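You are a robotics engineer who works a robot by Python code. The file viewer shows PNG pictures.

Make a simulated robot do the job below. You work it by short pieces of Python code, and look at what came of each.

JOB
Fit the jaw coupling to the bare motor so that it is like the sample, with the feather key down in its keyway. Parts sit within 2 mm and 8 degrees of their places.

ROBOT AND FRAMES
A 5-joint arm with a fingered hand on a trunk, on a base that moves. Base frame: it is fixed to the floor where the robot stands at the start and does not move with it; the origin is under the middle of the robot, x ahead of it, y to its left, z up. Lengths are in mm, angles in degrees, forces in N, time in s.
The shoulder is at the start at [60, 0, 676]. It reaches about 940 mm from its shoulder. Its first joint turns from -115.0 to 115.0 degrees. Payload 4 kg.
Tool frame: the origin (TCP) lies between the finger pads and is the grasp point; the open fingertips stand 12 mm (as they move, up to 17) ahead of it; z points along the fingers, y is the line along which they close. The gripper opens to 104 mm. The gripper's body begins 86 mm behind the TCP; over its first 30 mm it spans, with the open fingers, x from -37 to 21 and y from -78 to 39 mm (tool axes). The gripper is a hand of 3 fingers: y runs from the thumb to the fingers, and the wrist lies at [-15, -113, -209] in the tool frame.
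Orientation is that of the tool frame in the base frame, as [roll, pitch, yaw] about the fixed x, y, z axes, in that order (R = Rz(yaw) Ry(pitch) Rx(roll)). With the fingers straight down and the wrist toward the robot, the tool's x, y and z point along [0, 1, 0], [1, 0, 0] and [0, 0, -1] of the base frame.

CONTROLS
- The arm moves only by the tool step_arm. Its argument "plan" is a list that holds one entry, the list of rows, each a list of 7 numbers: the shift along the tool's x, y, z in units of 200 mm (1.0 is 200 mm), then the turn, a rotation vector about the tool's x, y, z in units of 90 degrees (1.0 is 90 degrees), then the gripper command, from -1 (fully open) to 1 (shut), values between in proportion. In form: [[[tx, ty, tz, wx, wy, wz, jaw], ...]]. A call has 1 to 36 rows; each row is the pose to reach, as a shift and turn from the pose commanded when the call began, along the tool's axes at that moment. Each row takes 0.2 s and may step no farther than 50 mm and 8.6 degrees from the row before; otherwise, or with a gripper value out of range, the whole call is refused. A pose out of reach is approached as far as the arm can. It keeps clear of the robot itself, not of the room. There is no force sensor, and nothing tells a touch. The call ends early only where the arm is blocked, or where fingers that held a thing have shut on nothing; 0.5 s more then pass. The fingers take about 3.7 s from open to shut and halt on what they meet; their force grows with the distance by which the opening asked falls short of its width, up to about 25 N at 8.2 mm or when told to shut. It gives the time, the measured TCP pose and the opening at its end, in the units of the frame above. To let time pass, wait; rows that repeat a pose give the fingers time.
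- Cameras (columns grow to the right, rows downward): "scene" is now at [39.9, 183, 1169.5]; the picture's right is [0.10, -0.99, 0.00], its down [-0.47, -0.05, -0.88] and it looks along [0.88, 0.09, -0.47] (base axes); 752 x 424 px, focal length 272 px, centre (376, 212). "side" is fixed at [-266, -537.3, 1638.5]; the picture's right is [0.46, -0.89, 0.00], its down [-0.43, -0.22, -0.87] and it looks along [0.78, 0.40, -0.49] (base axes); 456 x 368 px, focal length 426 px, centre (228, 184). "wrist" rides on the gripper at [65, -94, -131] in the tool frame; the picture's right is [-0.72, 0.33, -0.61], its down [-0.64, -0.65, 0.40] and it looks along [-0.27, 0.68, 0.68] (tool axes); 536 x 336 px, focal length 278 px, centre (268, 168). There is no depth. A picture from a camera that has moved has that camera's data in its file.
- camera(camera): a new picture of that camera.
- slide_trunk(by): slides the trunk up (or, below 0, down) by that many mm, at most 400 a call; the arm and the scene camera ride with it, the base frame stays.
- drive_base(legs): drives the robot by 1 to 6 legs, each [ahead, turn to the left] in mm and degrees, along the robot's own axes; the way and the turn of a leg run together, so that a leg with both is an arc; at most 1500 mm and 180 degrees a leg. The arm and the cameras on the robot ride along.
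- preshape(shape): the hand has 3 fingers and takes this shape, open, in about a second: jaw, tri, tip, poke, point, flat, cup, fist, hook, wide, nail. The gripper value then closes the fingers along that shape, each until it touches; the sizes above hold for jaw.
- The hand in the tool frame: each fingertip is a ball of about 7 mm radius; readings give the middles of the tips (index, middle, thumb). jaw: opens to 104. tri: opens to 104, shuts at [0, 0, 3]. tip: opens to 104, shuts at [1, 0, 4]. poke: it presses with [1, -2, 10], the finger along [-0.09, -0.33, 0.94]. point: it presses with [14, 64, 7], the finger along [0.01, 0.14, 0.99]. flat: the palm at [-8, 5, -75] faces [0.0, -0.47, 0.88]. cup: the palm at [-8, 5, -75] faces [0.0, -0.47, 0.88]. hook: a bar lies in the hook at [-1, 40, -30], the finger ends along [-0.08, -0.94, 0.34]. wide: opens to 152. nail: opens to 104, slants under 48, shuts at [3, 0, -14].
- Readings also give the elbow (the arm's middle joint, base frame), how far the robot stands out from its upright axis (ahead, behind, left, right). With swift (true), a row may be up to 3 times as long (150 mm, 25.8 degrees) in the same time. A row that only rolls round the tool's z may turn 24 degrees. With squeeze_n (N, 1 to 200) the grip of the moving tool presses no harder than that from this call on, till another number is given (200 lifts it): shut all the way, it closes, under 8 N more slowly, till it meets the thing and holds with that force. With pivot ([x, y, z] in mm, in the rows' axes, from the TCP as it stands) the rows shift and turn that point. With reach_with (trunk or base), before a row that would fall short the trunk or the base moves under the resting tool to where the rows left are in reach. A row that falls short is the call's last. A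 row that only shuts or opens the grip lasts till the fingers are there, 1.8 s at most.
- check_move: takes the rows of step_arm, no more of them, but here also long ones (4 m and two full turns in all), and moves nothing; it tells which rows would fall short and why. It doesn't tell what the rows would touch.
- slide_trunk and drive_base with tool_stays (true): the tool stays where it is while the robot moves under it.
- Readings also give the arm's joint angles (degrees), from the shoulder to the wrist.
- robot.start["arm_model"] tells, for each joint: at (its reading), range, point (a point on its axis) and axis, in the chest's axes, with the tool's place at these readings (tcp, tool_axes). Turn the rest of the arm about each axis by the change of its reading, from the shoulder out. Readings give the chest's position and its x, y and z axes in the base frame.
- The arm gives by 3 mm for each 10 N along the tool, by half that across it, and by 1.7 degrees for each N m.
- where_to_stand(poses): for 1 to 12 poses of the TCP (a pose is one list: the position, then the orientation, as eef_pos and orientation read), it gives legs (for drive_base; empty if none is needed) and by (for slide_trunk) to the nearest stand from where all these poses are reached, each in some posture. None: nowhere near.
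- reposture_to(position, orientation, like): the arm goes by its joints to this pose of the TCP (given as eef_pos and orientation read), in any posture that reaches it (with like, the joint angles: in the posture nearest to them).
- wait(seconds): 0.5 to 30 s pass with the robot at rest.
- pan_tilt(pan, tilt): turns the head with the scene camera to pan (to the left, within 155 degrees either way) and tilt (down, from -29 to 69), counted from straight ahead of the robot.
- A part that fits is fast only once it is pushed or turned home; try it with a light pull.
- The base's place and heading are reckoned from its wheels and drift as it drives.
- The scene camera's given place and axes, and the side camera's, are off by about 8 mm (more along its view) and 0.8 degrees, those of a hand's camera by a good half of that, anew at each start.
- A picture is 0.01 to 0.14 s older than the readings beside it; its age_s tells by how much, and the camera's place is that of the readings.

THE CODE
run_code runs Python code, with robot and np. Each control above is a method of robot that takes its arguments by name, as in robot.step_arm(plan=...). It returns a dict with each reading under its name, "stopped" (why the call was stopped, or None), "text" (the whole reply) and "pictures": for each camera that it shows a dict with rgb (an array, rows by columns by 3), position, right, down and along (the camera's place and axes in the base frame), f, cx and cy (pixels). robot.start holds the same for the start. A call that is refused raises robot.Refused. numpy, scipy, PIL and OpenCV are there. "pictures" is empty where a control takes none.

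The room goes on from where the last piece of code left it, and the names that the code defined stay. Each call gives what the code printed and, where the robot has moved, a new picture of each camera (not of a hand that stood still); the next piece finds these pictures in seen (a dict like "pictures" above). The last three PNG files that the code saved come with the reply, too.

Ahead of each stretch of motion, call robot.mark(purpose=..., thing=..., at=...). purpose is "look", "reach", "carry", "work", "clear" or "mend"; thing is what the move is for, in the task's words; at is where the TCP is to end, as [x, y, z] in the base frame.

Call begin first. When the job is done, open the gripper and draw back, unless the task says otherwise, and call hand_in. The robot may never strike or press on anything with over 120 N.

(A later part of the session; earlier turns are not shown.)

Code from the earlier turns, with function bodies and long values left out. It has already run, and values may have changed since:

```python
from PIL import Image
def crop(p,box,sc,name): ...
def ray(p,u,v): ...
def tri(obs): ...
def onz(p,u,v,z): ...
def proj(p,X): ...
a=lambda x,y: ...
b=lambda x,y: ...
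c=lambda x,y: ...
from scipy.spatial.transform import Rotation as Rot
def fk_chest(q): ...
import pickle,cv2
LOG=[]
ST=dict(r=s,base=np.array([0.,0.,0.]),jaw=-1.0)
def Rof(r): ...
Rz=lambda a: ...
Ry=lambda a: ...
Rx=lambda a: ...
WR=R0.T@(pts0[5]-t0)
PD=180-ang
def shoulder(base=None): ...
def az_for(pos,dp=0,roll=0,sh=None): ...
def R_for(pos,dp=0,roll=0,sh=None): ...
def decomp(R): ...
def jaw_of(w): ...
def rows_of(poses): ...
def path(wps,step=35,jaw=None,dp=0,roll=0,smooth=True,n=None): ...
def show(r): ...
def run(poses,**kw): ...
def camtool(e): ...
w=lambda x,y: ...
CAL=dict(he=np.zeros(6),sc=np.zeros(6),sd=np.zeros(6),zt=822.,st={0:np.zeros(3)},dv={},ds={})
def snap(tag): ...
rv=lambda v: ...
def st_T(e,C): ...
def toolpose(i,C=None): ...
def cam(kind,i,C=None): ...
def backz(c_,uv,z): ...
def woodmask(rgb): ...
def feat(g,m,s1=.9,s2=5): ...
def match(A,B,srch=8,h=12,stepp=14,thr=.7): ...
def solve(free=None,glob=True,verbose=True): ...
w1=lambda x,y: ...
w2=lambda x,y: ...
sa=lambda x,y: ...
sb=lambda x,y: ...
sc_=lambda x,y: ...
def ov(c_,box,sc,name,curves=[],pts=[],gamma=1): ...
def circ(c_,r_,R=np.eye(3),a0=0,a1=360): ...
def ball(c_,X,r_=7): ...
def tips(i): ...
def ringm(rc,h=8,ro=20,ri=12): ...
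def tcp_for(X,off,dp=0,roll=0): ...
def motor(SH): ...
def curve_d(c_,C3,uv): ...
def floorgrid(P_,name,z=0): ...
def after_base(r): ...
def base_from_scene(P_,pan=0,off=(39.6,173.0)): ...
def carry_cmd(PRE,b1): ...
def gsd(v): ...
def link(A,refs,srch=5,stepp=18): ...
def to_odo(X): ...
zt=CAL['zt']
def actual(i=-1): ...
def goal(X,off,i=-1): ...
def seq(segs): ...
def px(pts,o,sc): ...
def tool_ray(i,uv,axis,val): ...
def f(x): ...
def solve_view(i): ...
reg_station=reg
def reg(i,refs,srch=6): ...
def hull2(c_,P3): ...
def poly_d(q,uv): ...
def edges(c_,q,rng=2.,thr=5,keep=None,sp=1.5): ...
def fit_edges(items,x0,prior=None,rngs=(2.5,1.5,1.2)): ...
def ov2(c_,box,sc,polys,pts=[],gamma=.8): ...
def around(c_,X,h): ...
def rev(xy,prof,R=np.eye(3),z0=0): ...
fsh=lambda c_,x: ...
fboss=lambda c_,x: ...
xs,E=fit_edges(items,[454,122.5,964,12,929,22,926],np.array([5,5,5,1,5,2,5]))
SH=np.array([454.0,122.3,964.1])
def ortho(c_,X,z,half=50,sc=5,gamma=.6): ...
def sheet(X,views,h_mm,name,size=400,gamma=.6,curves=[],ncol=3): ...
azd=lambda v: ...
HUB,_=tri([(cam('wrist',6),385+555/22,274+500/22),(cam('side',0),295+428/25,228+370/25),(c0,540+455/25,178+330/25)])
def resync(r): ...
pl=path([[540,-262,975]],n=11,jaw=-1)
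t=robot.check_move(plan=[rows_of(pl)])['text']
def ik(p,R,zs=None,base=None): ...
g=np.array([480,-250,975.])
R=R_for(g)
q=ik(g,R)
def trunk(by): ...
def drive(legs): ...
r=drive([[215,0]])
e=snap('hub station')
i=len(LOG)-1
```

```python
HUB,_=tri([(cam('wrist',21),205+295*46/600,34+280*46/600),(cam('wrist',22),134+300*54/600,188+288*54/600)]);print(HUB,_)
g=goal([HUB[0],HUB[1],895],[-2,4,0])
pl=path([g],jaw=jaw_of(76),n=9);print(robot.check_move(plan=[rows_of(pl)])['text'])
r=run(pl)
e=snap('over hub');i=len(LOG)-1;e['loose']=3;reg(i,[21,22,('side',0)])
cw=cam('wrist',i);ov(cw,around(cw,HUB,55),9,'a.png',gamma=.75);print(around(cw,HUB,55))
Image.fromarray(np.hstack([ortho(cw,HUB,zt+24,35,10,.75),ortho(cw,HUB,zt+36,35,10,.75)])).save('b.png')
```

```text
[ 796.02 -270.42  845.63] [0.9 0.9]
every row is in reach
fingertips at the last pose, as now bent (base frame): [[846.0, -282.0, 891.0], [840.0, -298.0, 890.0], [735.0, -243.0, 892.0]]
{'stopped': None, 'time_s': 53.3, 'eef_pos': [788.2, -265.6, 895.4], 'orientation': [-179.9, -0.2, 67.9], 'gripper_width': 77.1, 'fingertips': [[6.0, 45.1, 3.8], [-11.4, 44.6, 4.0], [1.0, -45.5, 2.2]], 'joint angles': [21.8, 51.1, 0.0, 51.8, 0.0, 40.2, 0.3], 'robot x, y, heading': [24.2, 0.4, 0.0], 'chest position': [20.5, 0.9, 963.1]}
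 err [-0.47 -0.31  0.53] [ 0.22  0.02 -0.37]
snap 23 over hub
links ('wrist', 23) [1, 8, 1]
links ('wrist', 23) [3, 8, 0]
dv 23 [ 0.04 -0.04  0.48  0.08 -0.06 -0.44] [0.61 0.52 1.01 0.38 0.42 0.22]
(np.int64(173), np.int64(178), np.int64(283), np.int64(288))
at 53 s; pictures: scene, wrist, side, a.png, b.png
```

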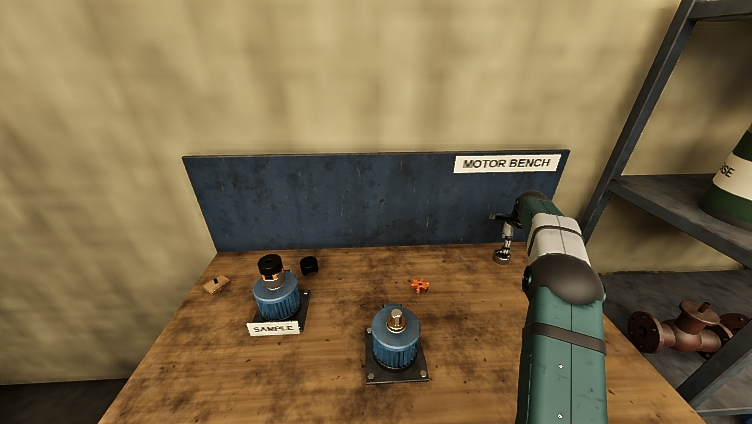

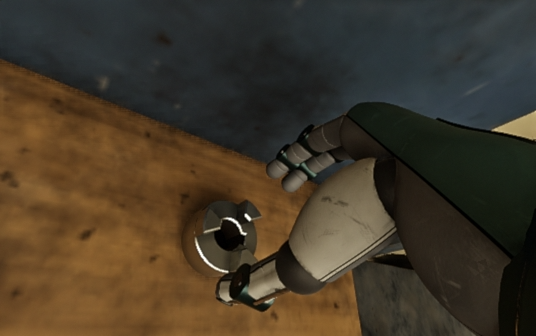

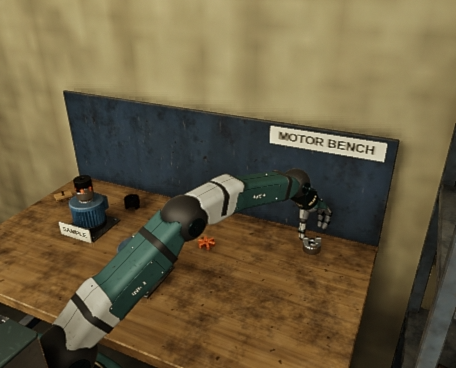

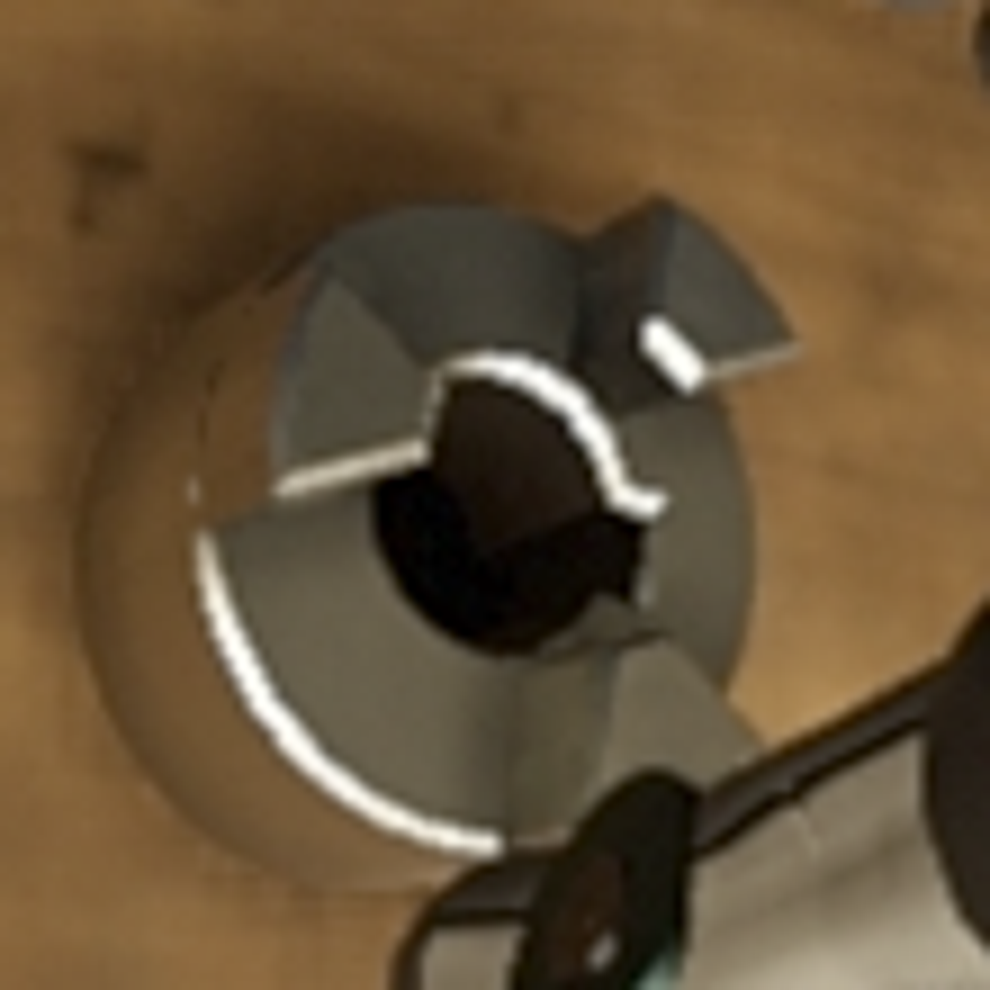

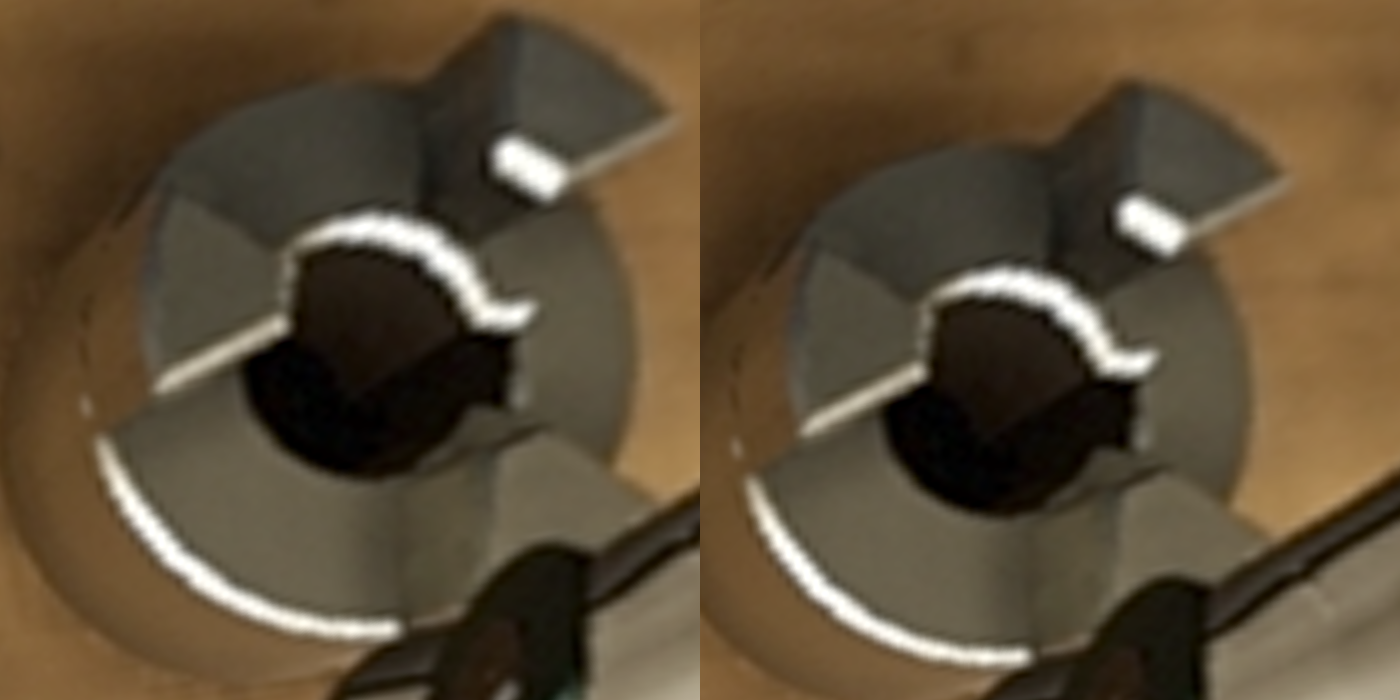

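```python
import scipy.sparse as sp,scipy.sparse.linalg as spl,time
def inset(P2,c_):
    e1=P2-np.roll(P2,1,0);e2=np.roll(P2,-1,0)-P2;e1/=np.linalg.norm(e1,axis=1)[:,None];e2/=np.linalg.norm(e2,axis=1)[:,None]
    n1=np.stack([-e1[:,1],e1[:,0]],1);n2=np.stack([-e2[:,1],e2[:,0]],1);dot=(n1*n2).sum(1)
    return P2+c_*(n1+n2)/(1+dot)[:,None],dot<.93
def prism(name,outl,z0,z1,ct=0,cb=0,hole=None,ht=0,hb=0):
    F=[];Z=lambda P2,z:np.c_[P2,np.full(len(P2),z)];tops=[];bots=[]
    for nm,P2,a_,b_ in [('o',outl,ct,cb)]+([('h',hole[::-1],ht,hb)] if hole is not None else []):
        T,cor=inset(P2,a_);B,_=inset(P2,b_);ids=np.cumsum(cor)%max(1,cor.sum())
        Ls=[Z(B,z0),Z(P2,z0+b_),Z(P2,z1-a_),Z(T,z1)];n=len(P2)
        for l in range(3):
            if (l==0 and b_==0) or (l==2 and a_==0): continue
            for k in range(n): F.append(([np.array([Ls[l][k],Ls[l][(k+1)%n],Ls[l+1][(k+1)%n],Ls[l+1][k]])],f'{name}{nm}{l}_{ids[k]}'))
        tops.append(Ls[3]);bots.append(Ls[0][::-1])
    return F+[(tops,name+'top'),(bots,name+'bot')]
def arc2(r_,a0,a1,n): t=np.radians(np.linspace(a0,a1,n));return np.stack([r_*np.cos(t),r_*np.sin(t)],1)
ci2=lambda r_,n=36:arc2(r_,0,360-360/n,n)
def place(F,p,R): return [([c_@R.T+p for c_ in C],n) for C,n in F]
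asn=lambda v:np.degrees(np.arcsin(v))
def jaw2(a0,R_,w_,ri): return np.vstack([arc2(R_,a0-30+asn(w_/R_),a0+30-asn(w_/R_),5),arc2(ri,a0+30-asn(w_/ri),a0-30+asn(w_/ri),2)])
def hub_mesh(d):
    a_=asn(d['kw']/d['rb']);hole=np.vstack([arc2(d['rb'],a_,360-a_,22),[[d['kd'],-d['kw']],[d['kd'],d['kw']]]])
    F=prism('hub',ci2(d['R']),0,d['H'],d['c'],d['c'],hole,d['ch'],d['ch'])
    for k in range(3): F+=prism(f'jaw{k}',jaw2(60+120*k,d['R']+.03,d['w'],d['ri']),d['H']-d['c'],d['H']+d['J'],d['cj'])
    return F
def pose_of(d): return np.array([d['x'],d['y'],d['z']]),rv([d.get('tx',0),d.get('ty',0),0])@Rz(d['yaw'])
def raster(c_,F,box,ids,ss=4):
    Wd,H=(box[2]-box[0])*ss,(box[3]-box[1])*ss;zb=np.zeros((H,Wd),'float32');lab=np.zeros((H,Wd),'int32')
    U=((np.arange(Wd)+.5)/ss+box[0]-c_['cx'])/c_['f'];V=((np.arange(H)+.5)/ss+box[1]-c_['cy'])/c_['f']
    for C,nm in F:
        Cc=[(c3-c_['position'])@c_['M'] for c3 in C];c0_=Cc[0];m_=len(c0_)
        a_=c0_[m_//2]-c0_[0];b_=c0_[(3*m_)//4]-c0_[m_//4]
        n=(a_[1]*b_[2]-a_[2]*b_[1],a_[2]*b_[0]-a_[0]*b_[2],a_[0]*b_[1]-a_[1]*b_[0]);dd=n[0]*c0_[0,0]+n[1]*c0_[0,1]+n[2]*c0_[0,2]
        if dd>=0: continue
        Q=[c3[:,:2]/c3[:,2:] for c3 in Cc];lo=Q[0].min(0);hi=Q[0].max(0)
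        x0,x1=U.searchsorted([lo[0],hi[0]]);y0,y1=V.searchsorted([lo[1],hi[1]])
        if x1<=x0 or y1<=y0: continue
        u=U[x0:x1][None];v=V[y0:y1][:,None];m=np.zeros((y1-y0,x1-x0),bool)
        for q in Q:
            for k in range(len(q)):
                p1,p2=q[k-1],q[k];ya,yb=V[y0:y1].searchsorted(sorted((p1[1],p2[1])))
                if yb>ya: m[ya:yb]^=u<p1[0]+(v[ya:yb]-p1[1])*(p2[0]-p1[0])/(p2[1]-p1[1])
        iz=(n[0]*u+n[1]*v+n[2])/dd;m&=iz>zb[y0:y1,x0:x1]
        zb[y0:y1,x0:x1][m]=iz[m];lab[y0:y1,x0:x1][m]=ids.setdefault(nm,len(ids)+1)
    return lab
class View:
    def __init__(s,c_,box,masks=[],cell=8,blur=.5,ss=4):
        H,Wd=c_['rgb'].shape[:2];box=(int(max(0,box[0])),int(max(0,box[1])),int(min(Wd,box[2])),int(min(H,box[3])))
        s.c,s.box,s.ss=c_,box,ss;I=c_['rgb'][box[1]:box[3],box[0]:box[2]]/255.;s.h,s.w=I.shape[:2];s.I=(255*I**.8).reshape(-1,3);s.ids={}
        m=np.ones((s.h,s.w),'uint8')
        for q in masks: cv2.fillPoly(m,[np.round(np.array(q)-box[:2]).astype('int32')],0)
        s.m=m.ravel().astype(float)
        yy,xx=np.mgrid[:s.h,:s.w];gx,gy=xx.ravel()/cell,yy.ravel()/cell;s.nx,s.ny=s.w//cell+2,s.h//cell+2;ix,iy=gx.astype(int),gy.astype(int);fx,fy=gx-ix,gy-iy
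        s.nodes=np.stack([iy*s.nx+ix,iy*s.nx+ix+1,(iy+1)*s.nx+ix,(iy+1)*s.nx+ix+1],1);s.nw=np.stack([(1-fx)*(1-fy),fx*(1-fy),(1-fx)*fy,fx*fy],1)
        k=blur**2/2;B1=lambda n:sp.diags([np.full(n-1,k),np.r_[1-k,np.full(n-2,1-2*k),1-k],np.full(n-1,k)],[-1,0,1]);s.B=sp.kron(B1(s.h),B1(s.w)).tocsr()
        D1=lambda n:sp.diags([-np.ones(n-1),np.ones(n-1)],[0,1],shape=(n-1,n));Dm=sp.vstack([sp.kron(sp.eye(s.ny),D1(s.nx)),sp.kron(D1(s.ny),sp.eye(s.nx))]);s.L=Dm.T@Dm
    def design(s,lab,nf):
        l=lab.reshape(s.h,s.ss,s.w,s.ss).transpose(0,2,1,3).reshape(s.h*s.w,-1);n=s.h*s.w
        Cv=(s.B@sp.csr_matrix((np.full(l.size,1/s.ss**2),(np.repeat(np.arange(n),s.ss**2),l.ravel())),shape=(n,nf))).tocoo();N=s.nx*s.ny
        return sp.csr_matrix(((Cv.data[:,None]*s.nw[Cv.row]).ravel(),(np.repeat(Cv.row,4),(Cv.col[:,None]*N+s.nodes[Cv.row]).ravel())),shape=(n,nf*N))
STEP=dict(yaw=1.,tx=.8,ty=.8)
def rfit(views,model,d,free,iters=6,quiet=False):
    """free: name -> prior sigma.  model(d,k) gives the faces for view k"""
    d=dict(d);ks=list(free);x0=np.array([d[k] for k in ks],float);sg=np.array([free[k] for k in ks],float)
    stp=np.array([1.5 if 'yaw' in k else .8 if k[-2:] in('tx','ty') else .25 for k in ks])
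    for it in range(iters):
        Hs=np.diag(1/sg**2);g=(x0-np.array([d[k] for k in ks]))/sg**2;cost=[]
        for vi,v in enumerate(views):
            rs=lambda dd:raster(v.c,model(dd,vi),v.box,v.ids,v.ss)
            lab=rs(d);labs=[(rs({**d,k:d[k]+h}),rs({**d,k:d[k]-h})) for k,h in zip(ks,stp)];nf=len(v.ids)+1
            A=v.design(lab,nf);wt=v.m.copy()
            for rep in range(2):
                Aw=sp.diags(wt)@A;lu=spl.splu((A.T@Aw+.25*sp.kron(sp.eye(nf),v.L)+1e-6*sp.eye(A.shape[1])).tocsc());col=lu.solve(Aw.T@(v.I-100))+100;res=v.I-A@col
                if rep==0: wt=v.m/(1+(res**2).mean(1)/15**2)
            J=[]
            for (lp,lm),h in zip(labs,stp):
                j=(v.design(lp,nf)@col-v.design(lm,nf)@col)/(2*h);J.append((j-A@lu.solve(Aw.T@j)).ravel())
            J=np.array(J);w3=np.repeat(wt,3)/30**2;Hs+=(J*w3)@J.T;g+=(J*w3)@res.ravel()*1.3;cost.append(round(float((v.m*np.log1p((res**2).mean(1)/15**2)).sum()/v.m.sum()*225)**.5,3));v.lab=lab;v.syn=A@col
        dx=np.linalg.solve(Hs,g);dx=dx/max(1,np.abs(dx/stp).max()/5)
        for k,t in zip(ks,dx): d[k]+=t
        if np.abs(dx/stp).max()<.06: break
    sd=np.sqrt(np.diag(np.linalg.inv(Hs)));d['cost']=cost
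    if not quiet: print('it',it,cost,'last',round(float(np.abs(dx/stp).max()),2),' '.join(f'{k}={d[k]:.2f}({e_:.2f})' for k,e_ in zip(ks,sd)))
    return d
def rshow(views,model,d,name,size=520,gamma=.7,ncol=3,plain=False):
    ims=[]
    for vi,v in enumerate(views):
        sc=max(2,size//max(v.w,v.h));lab=raster(v.c,model(d,vi),v.box,{},sc);im=ov(v.c,v.box,sc,None,gamma=gamma);im0=im.copy()
        ed=(lab!=np.roll(lab,1,0))|(lab!=np.roll(lab,1,1));im[ed]=im[ed]*.35+np.array([0,255,0])*.65
        mk=np.kron(v.m.reshape(v.h,v.w),np.ones((sc,sc)))==0;im[mk]=im[mk]*[1,.6,.6]
        for q in ([im,im0] if plain else [im]):
            o=np.zeros((size,size,3),'uint8');o[:q.shape[0],:q.shape[1]]=q[:size,:size];ims.append(o)
    ncol=min(ncol,len(ims))
    while len(ims)%ncol: ims.append(ims[0]*0)
    Image.fromarray(np.vstack([np.hstack(ims[k:k+ncol]) for k in range(0,len(ims),ncol)])).save(name)
hubm=lambda d,k=0:place(hub_mesh(d),*pose_of(d))
HD=dict(x=796.2,y=-272.0,z=zt,yaw=267.,tx=0,ty=0,R=27.,H=24.,J=12.,rb=12.3,kw=4.3,kd=16.,w=4.5,ri=13.5,c=1.,ch=1.5,cj=1.)
v23=View(cam('wrist',23),(175,192,270,285),[px([(380,990),(385,930),(430,875),(560,840),(640,760),(710,785),(925,660),(990,590),(990,990)],(173,178),9)])
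t0=time.time()
HD=rfit([v23],hubm,HD,dict(x=3,y=3,yaw=5,H=2,J=2,R=1),iters=6)
HD=rfit([v23],hubm,HD,dict(x=3,y=3,yaw=5,H=2,J=2,R=1,rb=.5,kw=.5,kd=1,w=1,ri=1,c=.3,ch=.3,cj=.3),iters=6);print(time.time()-t0)
rshow([v23],hubm,HD,'a.png',size=960)
```

```text
it 5 [6.414] last 0.27 x=796.06(0.06) y=-272.67(0.08) yaw=266.72(0.12) H=23.00(0.14) J=13.87(0.07) R=26.60(0.05)
it 5 [5.682] last 2.2 x=796.35(0.05) y=-272.84(0.07) yaw=266.77(0.14) H=22.81(0.11) J=13.54(0.09) R=28.09(0.06) rb=12.01(0.05) kw=3.84(0.07) kd=15.59(0.12) w=4.02(0.06) ri=14.34(0.06) c=0.88(0.08) ch=1.59(0.04) cj=1.62(0.06)
4.235345125198364
at 53 s; pictures: a.png
```

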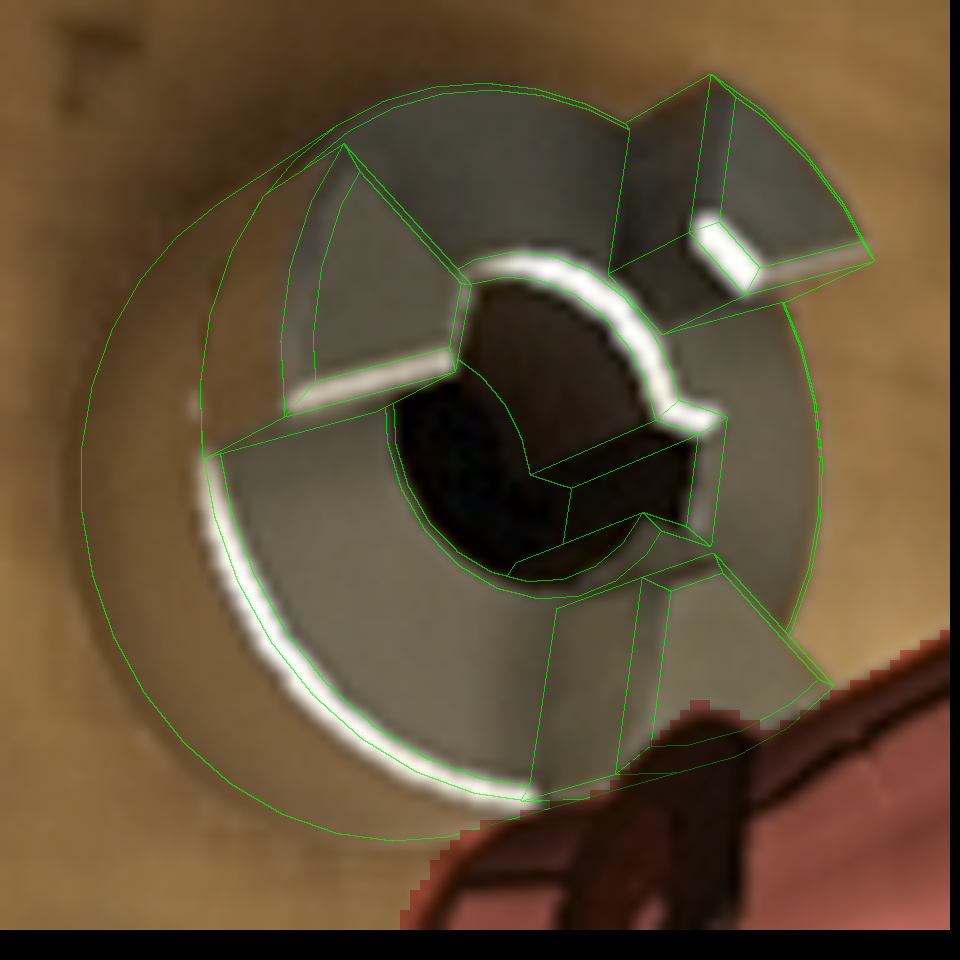

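```python
g=goal([HD['x'],HD['y'],835.5],[-2,0,0])
robot.mark(purpose='reach',thing='steel coupling hub',at=list(map(float,g)))
r=run(path([g+[0,0,30],g],jaw=jaw_of(68),n=5))
e=snap('at hub');e['loose']=2
r=run([(ST['p'],ST['R'],1.0)],squeeze_n=20)
e=snap('hub shut');e['loose']=2
print(len(LOG))
reg(24,[23,22]);reg(25,[24,23])
Image.fromarray(np.hstack([ov(cam('wrist',k),(210,140,330,290),6,None,gamma=.7) for k in (24,25)])).save('a.png')
```

```text
{'stopped': None, 'time_s': 54.8, 'eef_pos': [794.2, -269.3, 834.0], 'orientation': [-179.9, -0.2, 67.9], 'gripper_width': 68.8, 'fingertips': [[6.3, 41.0, 4.1], [-10.9, 41.0, 3.6], [-0.1, -41.6, 3.1]], 'joint angles': [21.9, 55.6, 0.0, 53.5, 0.0, 33.9, 0.3], 'robot x, y, heading': [24.2, 0.4, 0.0], 'chest position': [20.6, 0.9, 963.1]}
 err [ 0.54  0.04 -1.03] [ 0.22  0.02 -0.22]
snap 24 at hub
{'stopped': None, 'time_s': 56.4, 'eef_pos': [794.3, -269.1, 834.0], 'orientation': [-179.9, -0.2, 67.9], 'gripper_width': 46.1, 'fingertips': [[6.5, 27.8, 3.6], [-11.1, 27.6, 3.2], [0.5, -36.2, 2.5]], 'joint angles': [21.9, 55.6, 0.0, 53.5, 0.0, 33.9, 0.3], 'robot x, y, heading': [24.2, 0.4, 0.0], 'chest position': [20.8, 0.9, 963.1]}
 err [ 0.64  0.24 -1.03] [ 0.22  0.02 -0.22]
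snap 25 hub shut
26
links ('wrist', 24) [60, 5]
links ('wrist', 24) [59, 6]
dv 24 [ 1.38  0.76 -0.73 -0.   -0.24 -0.28] [0.1  0.06 0.35 0.18 0.18 0.05]
links ('wrist', 25) [109, 60]
links ('wrist', 25) [130, 59]
dv 25 [ 1.32  1.05 -0.78  0.01 -0.28 -0.28] [0.03 0.02 0.06 0.04 0.09 0.02]
at 56 s; pictures: scene, wrist, side, a.png
```

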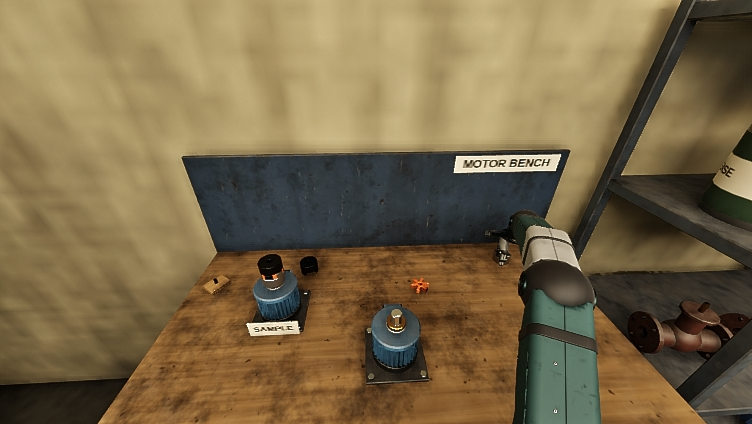

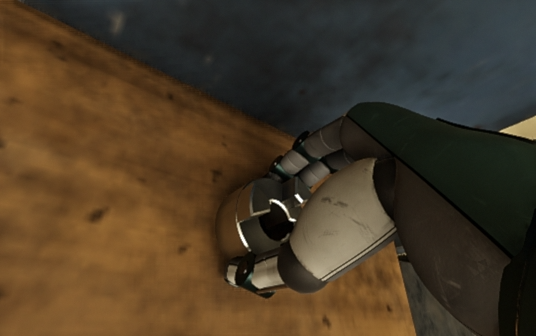

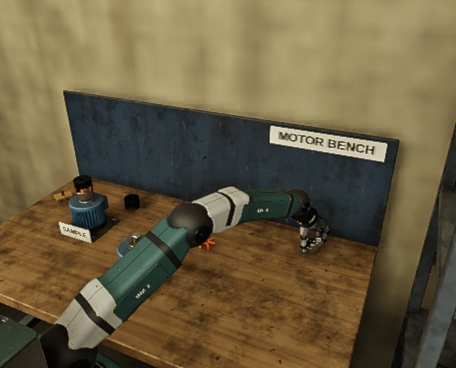

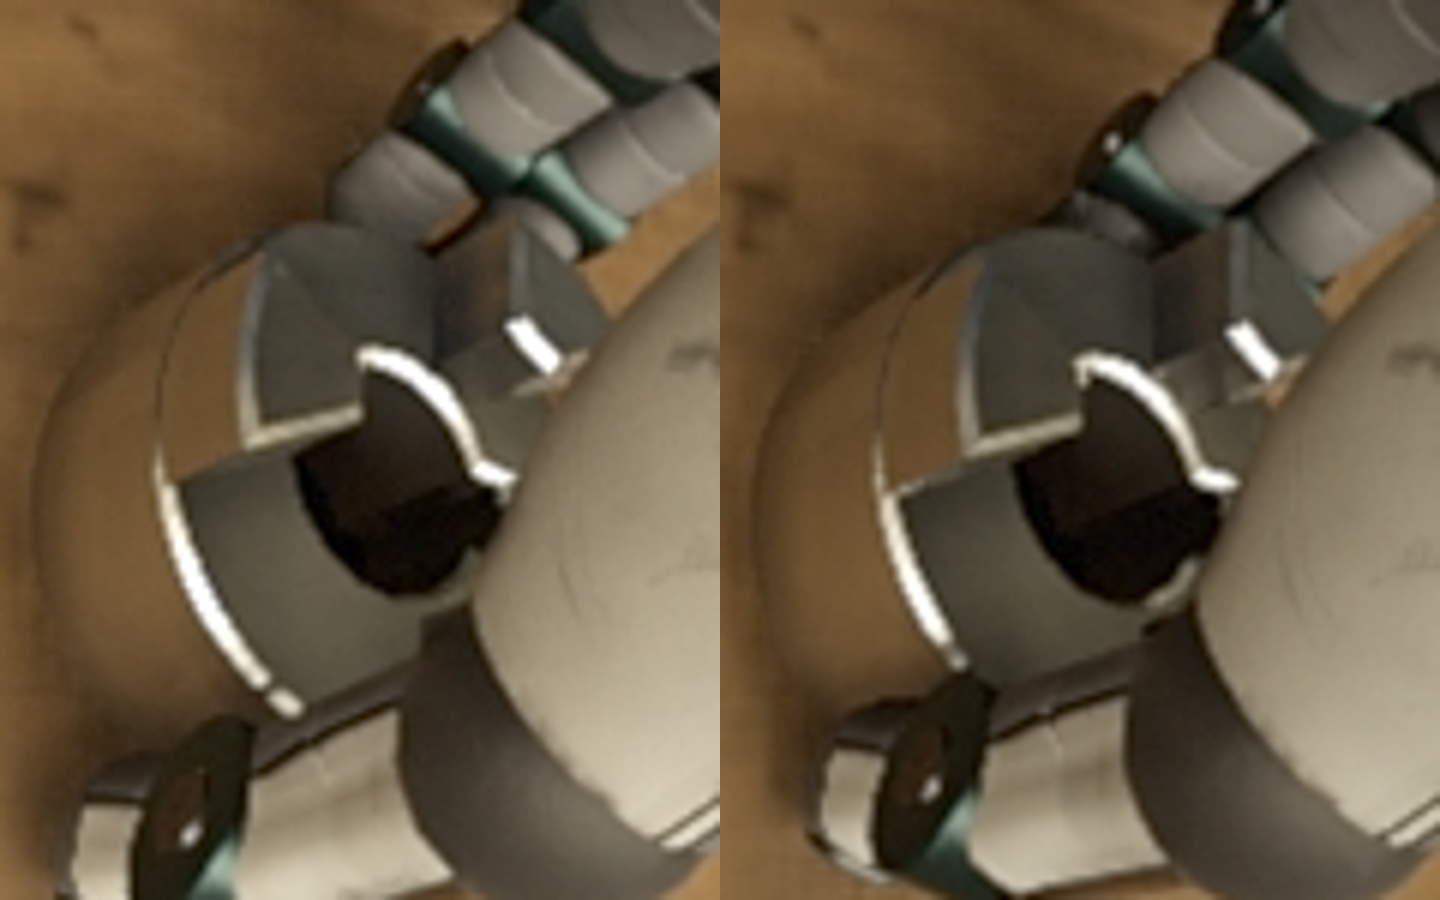

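```python
m24=[px([(40,900),(65,780),(160,740),(235,705),(300,720),(395,665),(425,615),(465,600),(480,530),(560,380),(640,285),(720,225),(720,900)],(210,140),6),
     px([(320,215),(320,175),(385,115),(410,60),(530,0),(720,0),(720,225),(615,290),(575,265),(530,205),(490,205),(440,245),(410,235),(370,218)],(210,140),6)]
m25=[px([(790,900),(810,730),(880,695),(965,665),(1010,685),(1125,655),(1145,615),(1185,600),(1200,530),(1280,380),(1360,285),(1440,225),(1440,900)],(90,140),6),
     px([(1035,215),(1075,180),(1100,100),(1220,0),(1440,0),(1440,225),(1335,295),(1295,265),(1245,208),(1215,208),(1165,245),(1140,245),(1090,222)],(90,140),6)]
v24=View(cam('wrist',24),(208,168,318,275),m24);v25=View(cam('wrist',25),(208,168,318,275),m25)
v22=View(cam('wrist',22),(132,191,186,240));v21=View(cam('wrist',21),(200,33,250,86))
def hubm4(d,k): return hubm({**d,'x':d['x']+d.get(f'x{k}',0),'y':d['y']+d.get(f'y{k}',0),'z':d['z']+d.get(f'z{k}',0)})
HD.update(H=24.,R=28.,x1=0,y1=0,x2=0,y2=0,x3=0,y3=0,z1=0,c=1.5,cj=1.5)
vs=[v24,v23,v22,v21]
HD=rfit(vs,hubm4,HD,dict(x=3,y=3,yaw=5,x1=.5,y1=.5,x2=2,y2=2,x3=3,y3=3),iters=8)
HD=rfit(vs,hubm4,HD,dict(x=3,y=3,z=.5,yaw=5,x1=.5,y1=.5,x2=2,y2=2,x3=3,y3=3,H=2,J=2,R=1,rb=.5,kw=.5,kd=1,w=1,ri=1,ch=.3,cj=.3),iters=10)
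rshow(vs,hubm4,HD,'a.png',size=560,ncol=2)
H25=rfit([v25],hubm,HD,dict(x=3,y=3,z=.4,yaw=5,tx=2,ty=2),iters=10)
def intool(d,i):
    p,R=toolpose(i);q,Q=pose_of(d);o=R.T@(q-p);print('in tool',o,'axis',np.degrees((R.T@Q)[:2,2]),'yaw-az',round(d['yaw']-azd(R[:,1]),2));return o,R.T@Q
intool(HD,24);HO,HQ=intool(H25,25)
rshow([v25],hubm,H25,'b.png',size=900)
```

```text
it 7 [5.627, 4.799, 7.123, 7.655] last 0.22 x=796.07(0.02) y=-272.01(0.02) yaw=266.94(0.07) x1=-0.38(0.03) y1=0.16(0.03) x2=-0.43(0.04) y2=0.38(0.05) x3=0.66(0.06) y3=0.25(0.07)
it 5 [5.051, 4.377, 7.126, 7.608] last 0.05 x=795.78(0.04) y=-271.91(0.05) z=819.33(0.21) yaw=266.86(0.08) x1=-0.16(0.03) y1=0.10(0.03) x2=-0.22(0.04) y2=0.23(0.06) x3=0.34(0.08) y3=0.27(0.08) H=25.05(0.20) J=13.52(0.04) R=28.35(0.03) rb=12.02(0.03) kw=3.96(0.04) kd=15.51(0.08) w=4.08(0.03) ri=14.33(0.04) ch=1.49(0.02) cj=1.45(0.03)
it 9 [4.765] last 0.25 x=795.08(0.09) y=-271.96(0.09) z=819.19(0.10) yaw=267.25(0.11) tx=-0.35(0.09) ty=-0.04(0.11)
in tool [-2.63 -1.89 14.96] axis [0.09 0.23] yaw-az 289.06
in tool [-3.19 -2.35 15.04] axis [0.42 0.09] yaw-az 289.45
at 56 s; pictures: a.png, b.png
```

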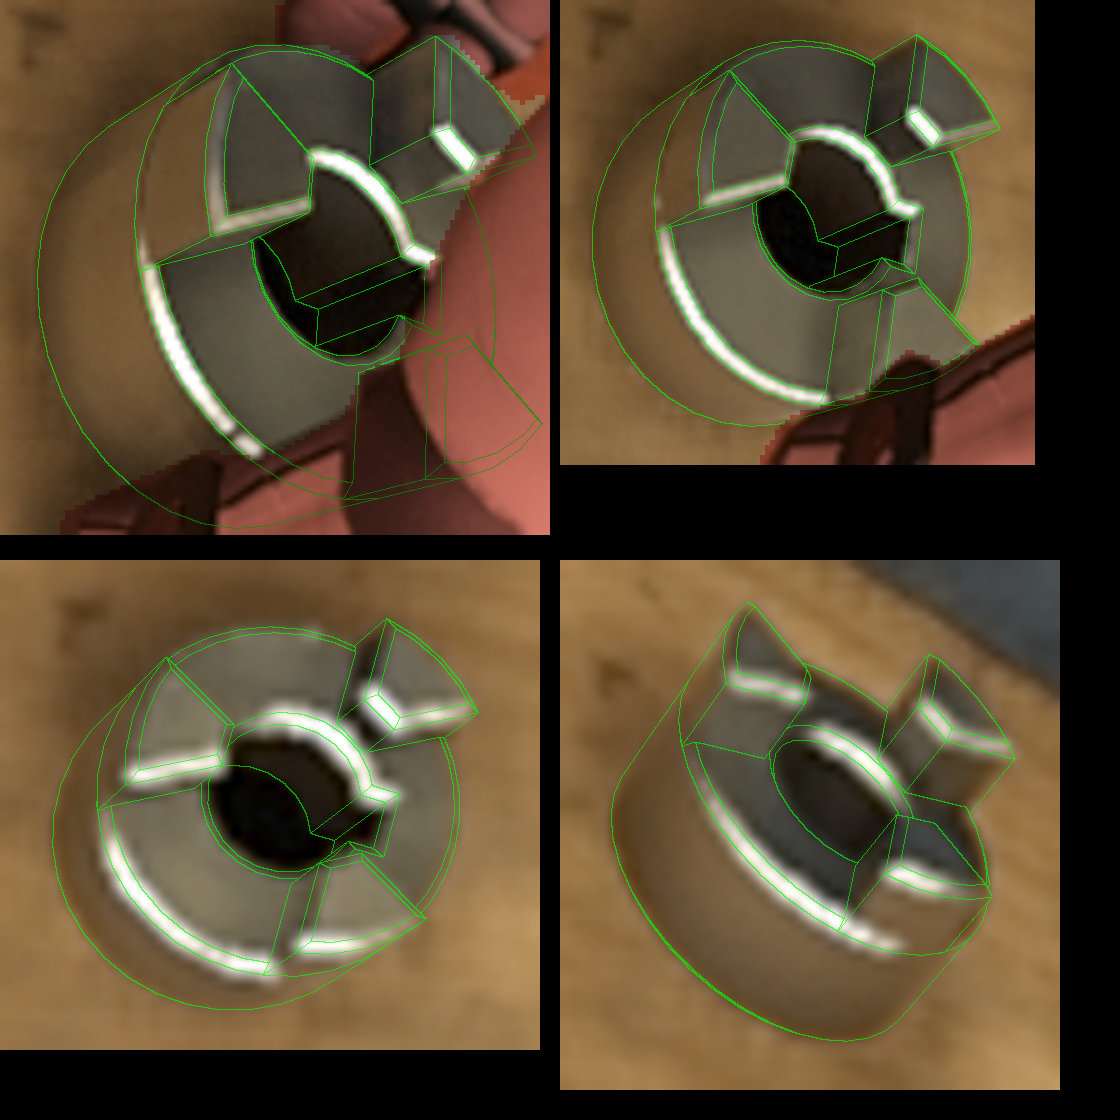

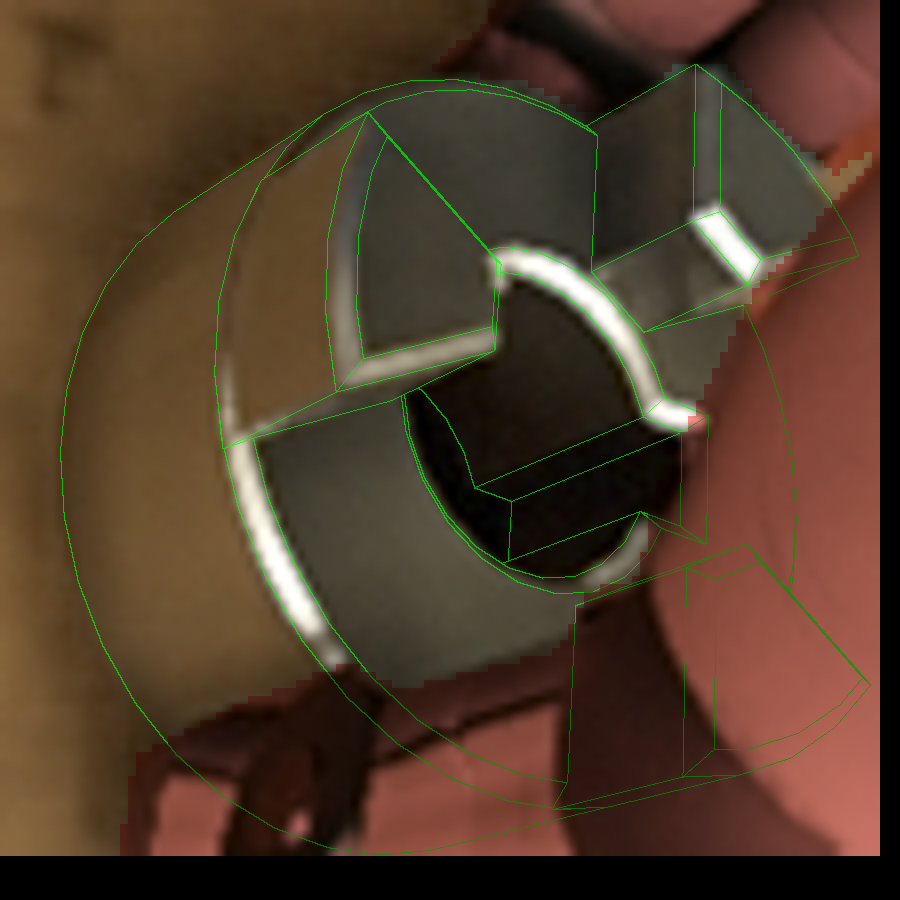

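```python
g=goal(SH+[0,0,6],HO);p=ST['p']
robot.mark(purpose='carry',thing='steel coupling hub',at=[float(g[0]),float(g[1]),955.])
print(g,ik(g,R_for(g)))
r=run(path([p+[0,0,25],p+[-25,28,45]],n=5))
e=snap('hub lifted');e['loose']=3;reg(26,[23,24,22])
def held(d,i,o,Q):
    p,R=toolpose(i);q=p+R@o;M=R@Q;yaw=azd(M[:,0]);t=np.degrees(Rot.from_matrix(M@Rz(-yaw)).as_rotvec())
    return {**d,'x':q[0],'y':q[1],'z':q[2],'yaw':yaw%360,'tx':t[0],'ty':t[1]}
v26=View(cam('wrist',26),(208,168,318,275),m25)
H26=rfit([v26],hubm,held(HD,26,HO,HQ),dict(x=3,y=3,z=.6,yaw=5,tx=2,ty=2),iters=10)
HO,HQ=intool(H26,26)
rshow([v26],hubm,H26,'a.png',size=660,plain=True)
```

```text
[450.21 126.28 985.93] [-16.62 -17.31   0.   130.1    0.    30.22   0.  ]
{'stopped': None, 'time_s': 57.8, 'eef_pos': [770.0, -241.5, 880.4], 'orientation': [-179.9, 0.0, 69.5], 'gripper_width': 45.6, 'fingertips': [[5.7, 26.8, 3.8], [-10.8, 26.8, 3.9], [0.5, -36.2, 2.5]], 'joint angles': [20.6, 45.7, 0.0, 63.8, 0.0, 33.6, 0.0], 'robot x, y, heading': [24.2, 0.4, 0.0], 'chest position': [22.6, -0.1, 962.2]}
 err [ 1.34 -0.16  0.37] [0.04 0.09 0.07]
snap 26 hub lifted
links ('wrist', 26) [70, 37, 17]
links ('wrist', 26) [80, 40, 18]
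dv 26 [ 1.12  0.16  0.1  -0.12 -0.09 -0.15] [0.11 0.08 0.13 0.08 0.13 0.03]
it 9 [5.343] last 0.1 x=769.56(0.08) y=-244.46(0.07) z=864.96(0.09) yaw=268.19(0.11) tx=-0.07(0.07) ty=-0.15(0.10)
in tool [-2.85 -2.85 15.16] axis [-0.06 -0.04] yaw-az 288.96
at 58 s; pictures: scene, wrist, side, a.png
```

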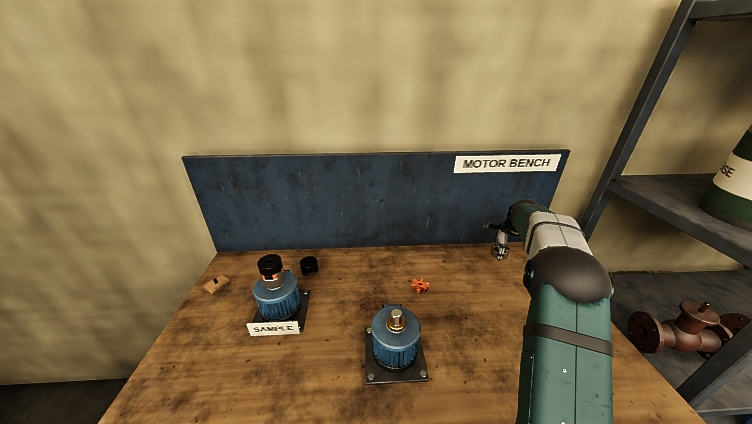

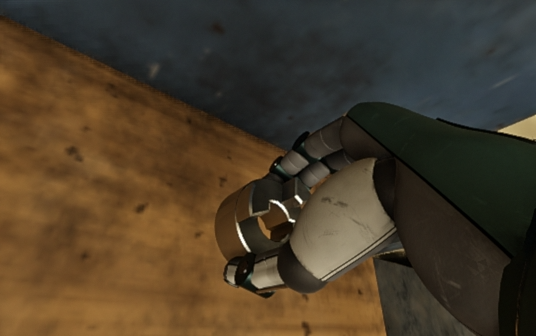

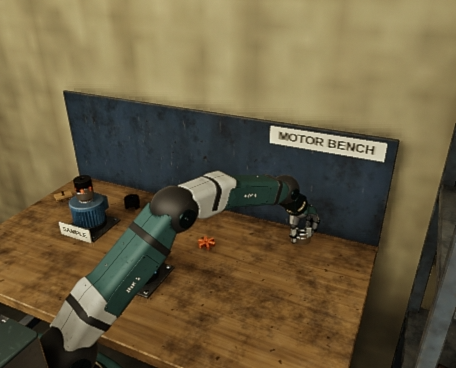

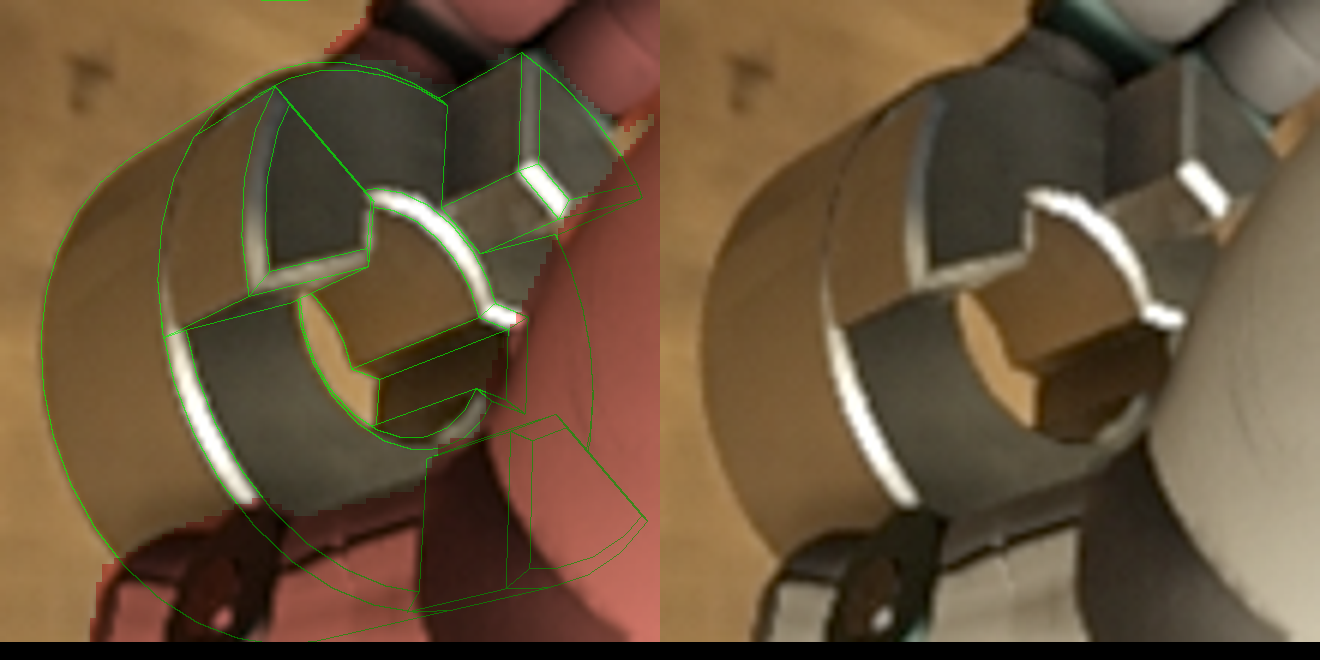

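```python
g=goal(SH+[0,0,7],HO)
trunk(75)
pl=path([[520,50,995],g],n=13);print(robot.check_move(plan=[rows_of(pl)])['text'])
r=run(pl)
e=snap('hub above shaft');e['loose']=3;reg(27,[1,6,9,15,17,20])
cw=cam('wrist',27)
v27=View(cw,(208,168,318,275),m25)
H27=rfit([v27],hubm,held(HD,27,HO,HQ),dict(x=3,y=3,z=.6,yaw=5,tx=2,ty=2),iters=10)
HO,HQ=intool(H27,27);print('rel shaft',pose_of(H27)[0]-SH)
rshow([v27],hubm,H27,'a.png',size=660,plain=True)
ffl=lambda c_,x:hull2(c_,rev(x,[(x[3]-x[5],x[2]),(x[3],x[2]-x[5]),(x[3],x[4])]))
xf,E=fit_edges([(cam('wrist',k),ffl,None) for k in (6,9,10,15,17,20)],[454,122.3,926,54.5,916,2],np.array([3,3,2,2,3,1]))
xf2,E=fit_edges([(cw,ffl,None)],xf,np.array([3,3,.01,.01,.01,.01]))
Image.fromarray(ov2(cw,(120,150,320,336),5,[fsh(cw,xs),fboss(cw,xs),ffl(cw,xf)],E)).save('b.png')
```

```text
{'stopped': None, 'time_s': 59.2, 'eef_pos': [769.8, -242.4, 953.7], 'orientation': [-179.8, 0.0, 69.4], 'gripper_width': 45.6, 'fingertips': [[5.7, 26.8, 3.8], [-10.8, 26.8, 3.9], [0.5, -36.2, 2.5]], 'joint angles': [20.6, 45.8, 0.0, 63.7, 0.0, 33.7, 0.0], 'robot x, y, heading': [24.2, 0.4, 0.0], 'chest position': [22.5, 0.2, 1037.4]}
every row is in reach
fingertips at the last pose, as now bent (base frame): [[477.0, 140.0, 981.0], [482.0, 124.0, 981.0], [418.0, 116.0, 982.0]]
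{'stopped': None, 'time_s': 62.4, 'eef_pos': [453.7, 124.8, 984.9], 'orientation': [179.9, 0.2, 106.6], 'gripper_width': 45.0, 'fingertips': [[5.7, 26.8, 3.8], [-10.8, 26.8, 3.9], [0.5, -36.2, 2.5]], 'joint angles': [-16.3, -11.2, 0.0, 138.1, 0.0, 16.0, -0.4], 'robot x, y, heading': [24.2, 0.4, 0.0], 'chest position': [22.3, 0.5, 1037.5]}
 err [ 2.67 -2.22 -1.26] [-0.16 -0.15 -0.07]
snap 27 hub above shaft
links ('wrist', 27) [34, 57, 19, 47, 46, 48]
links ('wrist', 27) [38, 68, 41, 73, 71, 59]
dv 27 [ 1.82 -3.01 -0.43 -0.1  -0.36 -0.15] [0.07 0.07 0.13 0.02 0.03 0.01]
it 5 [7.567] last 0.01 x=454.51(0.09) y=119.23(0.04) z=970.83(0.09) yaw=305.97(0.12) tx=0.36(0.09) ty=-0.29(0.07)
in tool [-2.67 -3.07 14.89] axis [-0.46 -0.07] yaw-az 289.49
rel shaft [ 0.51 -3.07  6.73]
fit [453.35 122.44 925.87  54.71 914.13   3.01] +- [0.07 0.04 0.06 0.05 0.09 0.18] [(219, 0.2), (124, 0.18), (105, 0.1), (244, 0.18), (258, 0.21), (196, 0.24)]
fit [453.34 122.38 925.87  54.71 914.13   3.01] +- [0.04 0.05 0.01 0.01 0.01 0.01] [(231, 0.2)]
at 62 s; pictures: scene, wrist, side, a.png, b.png
```

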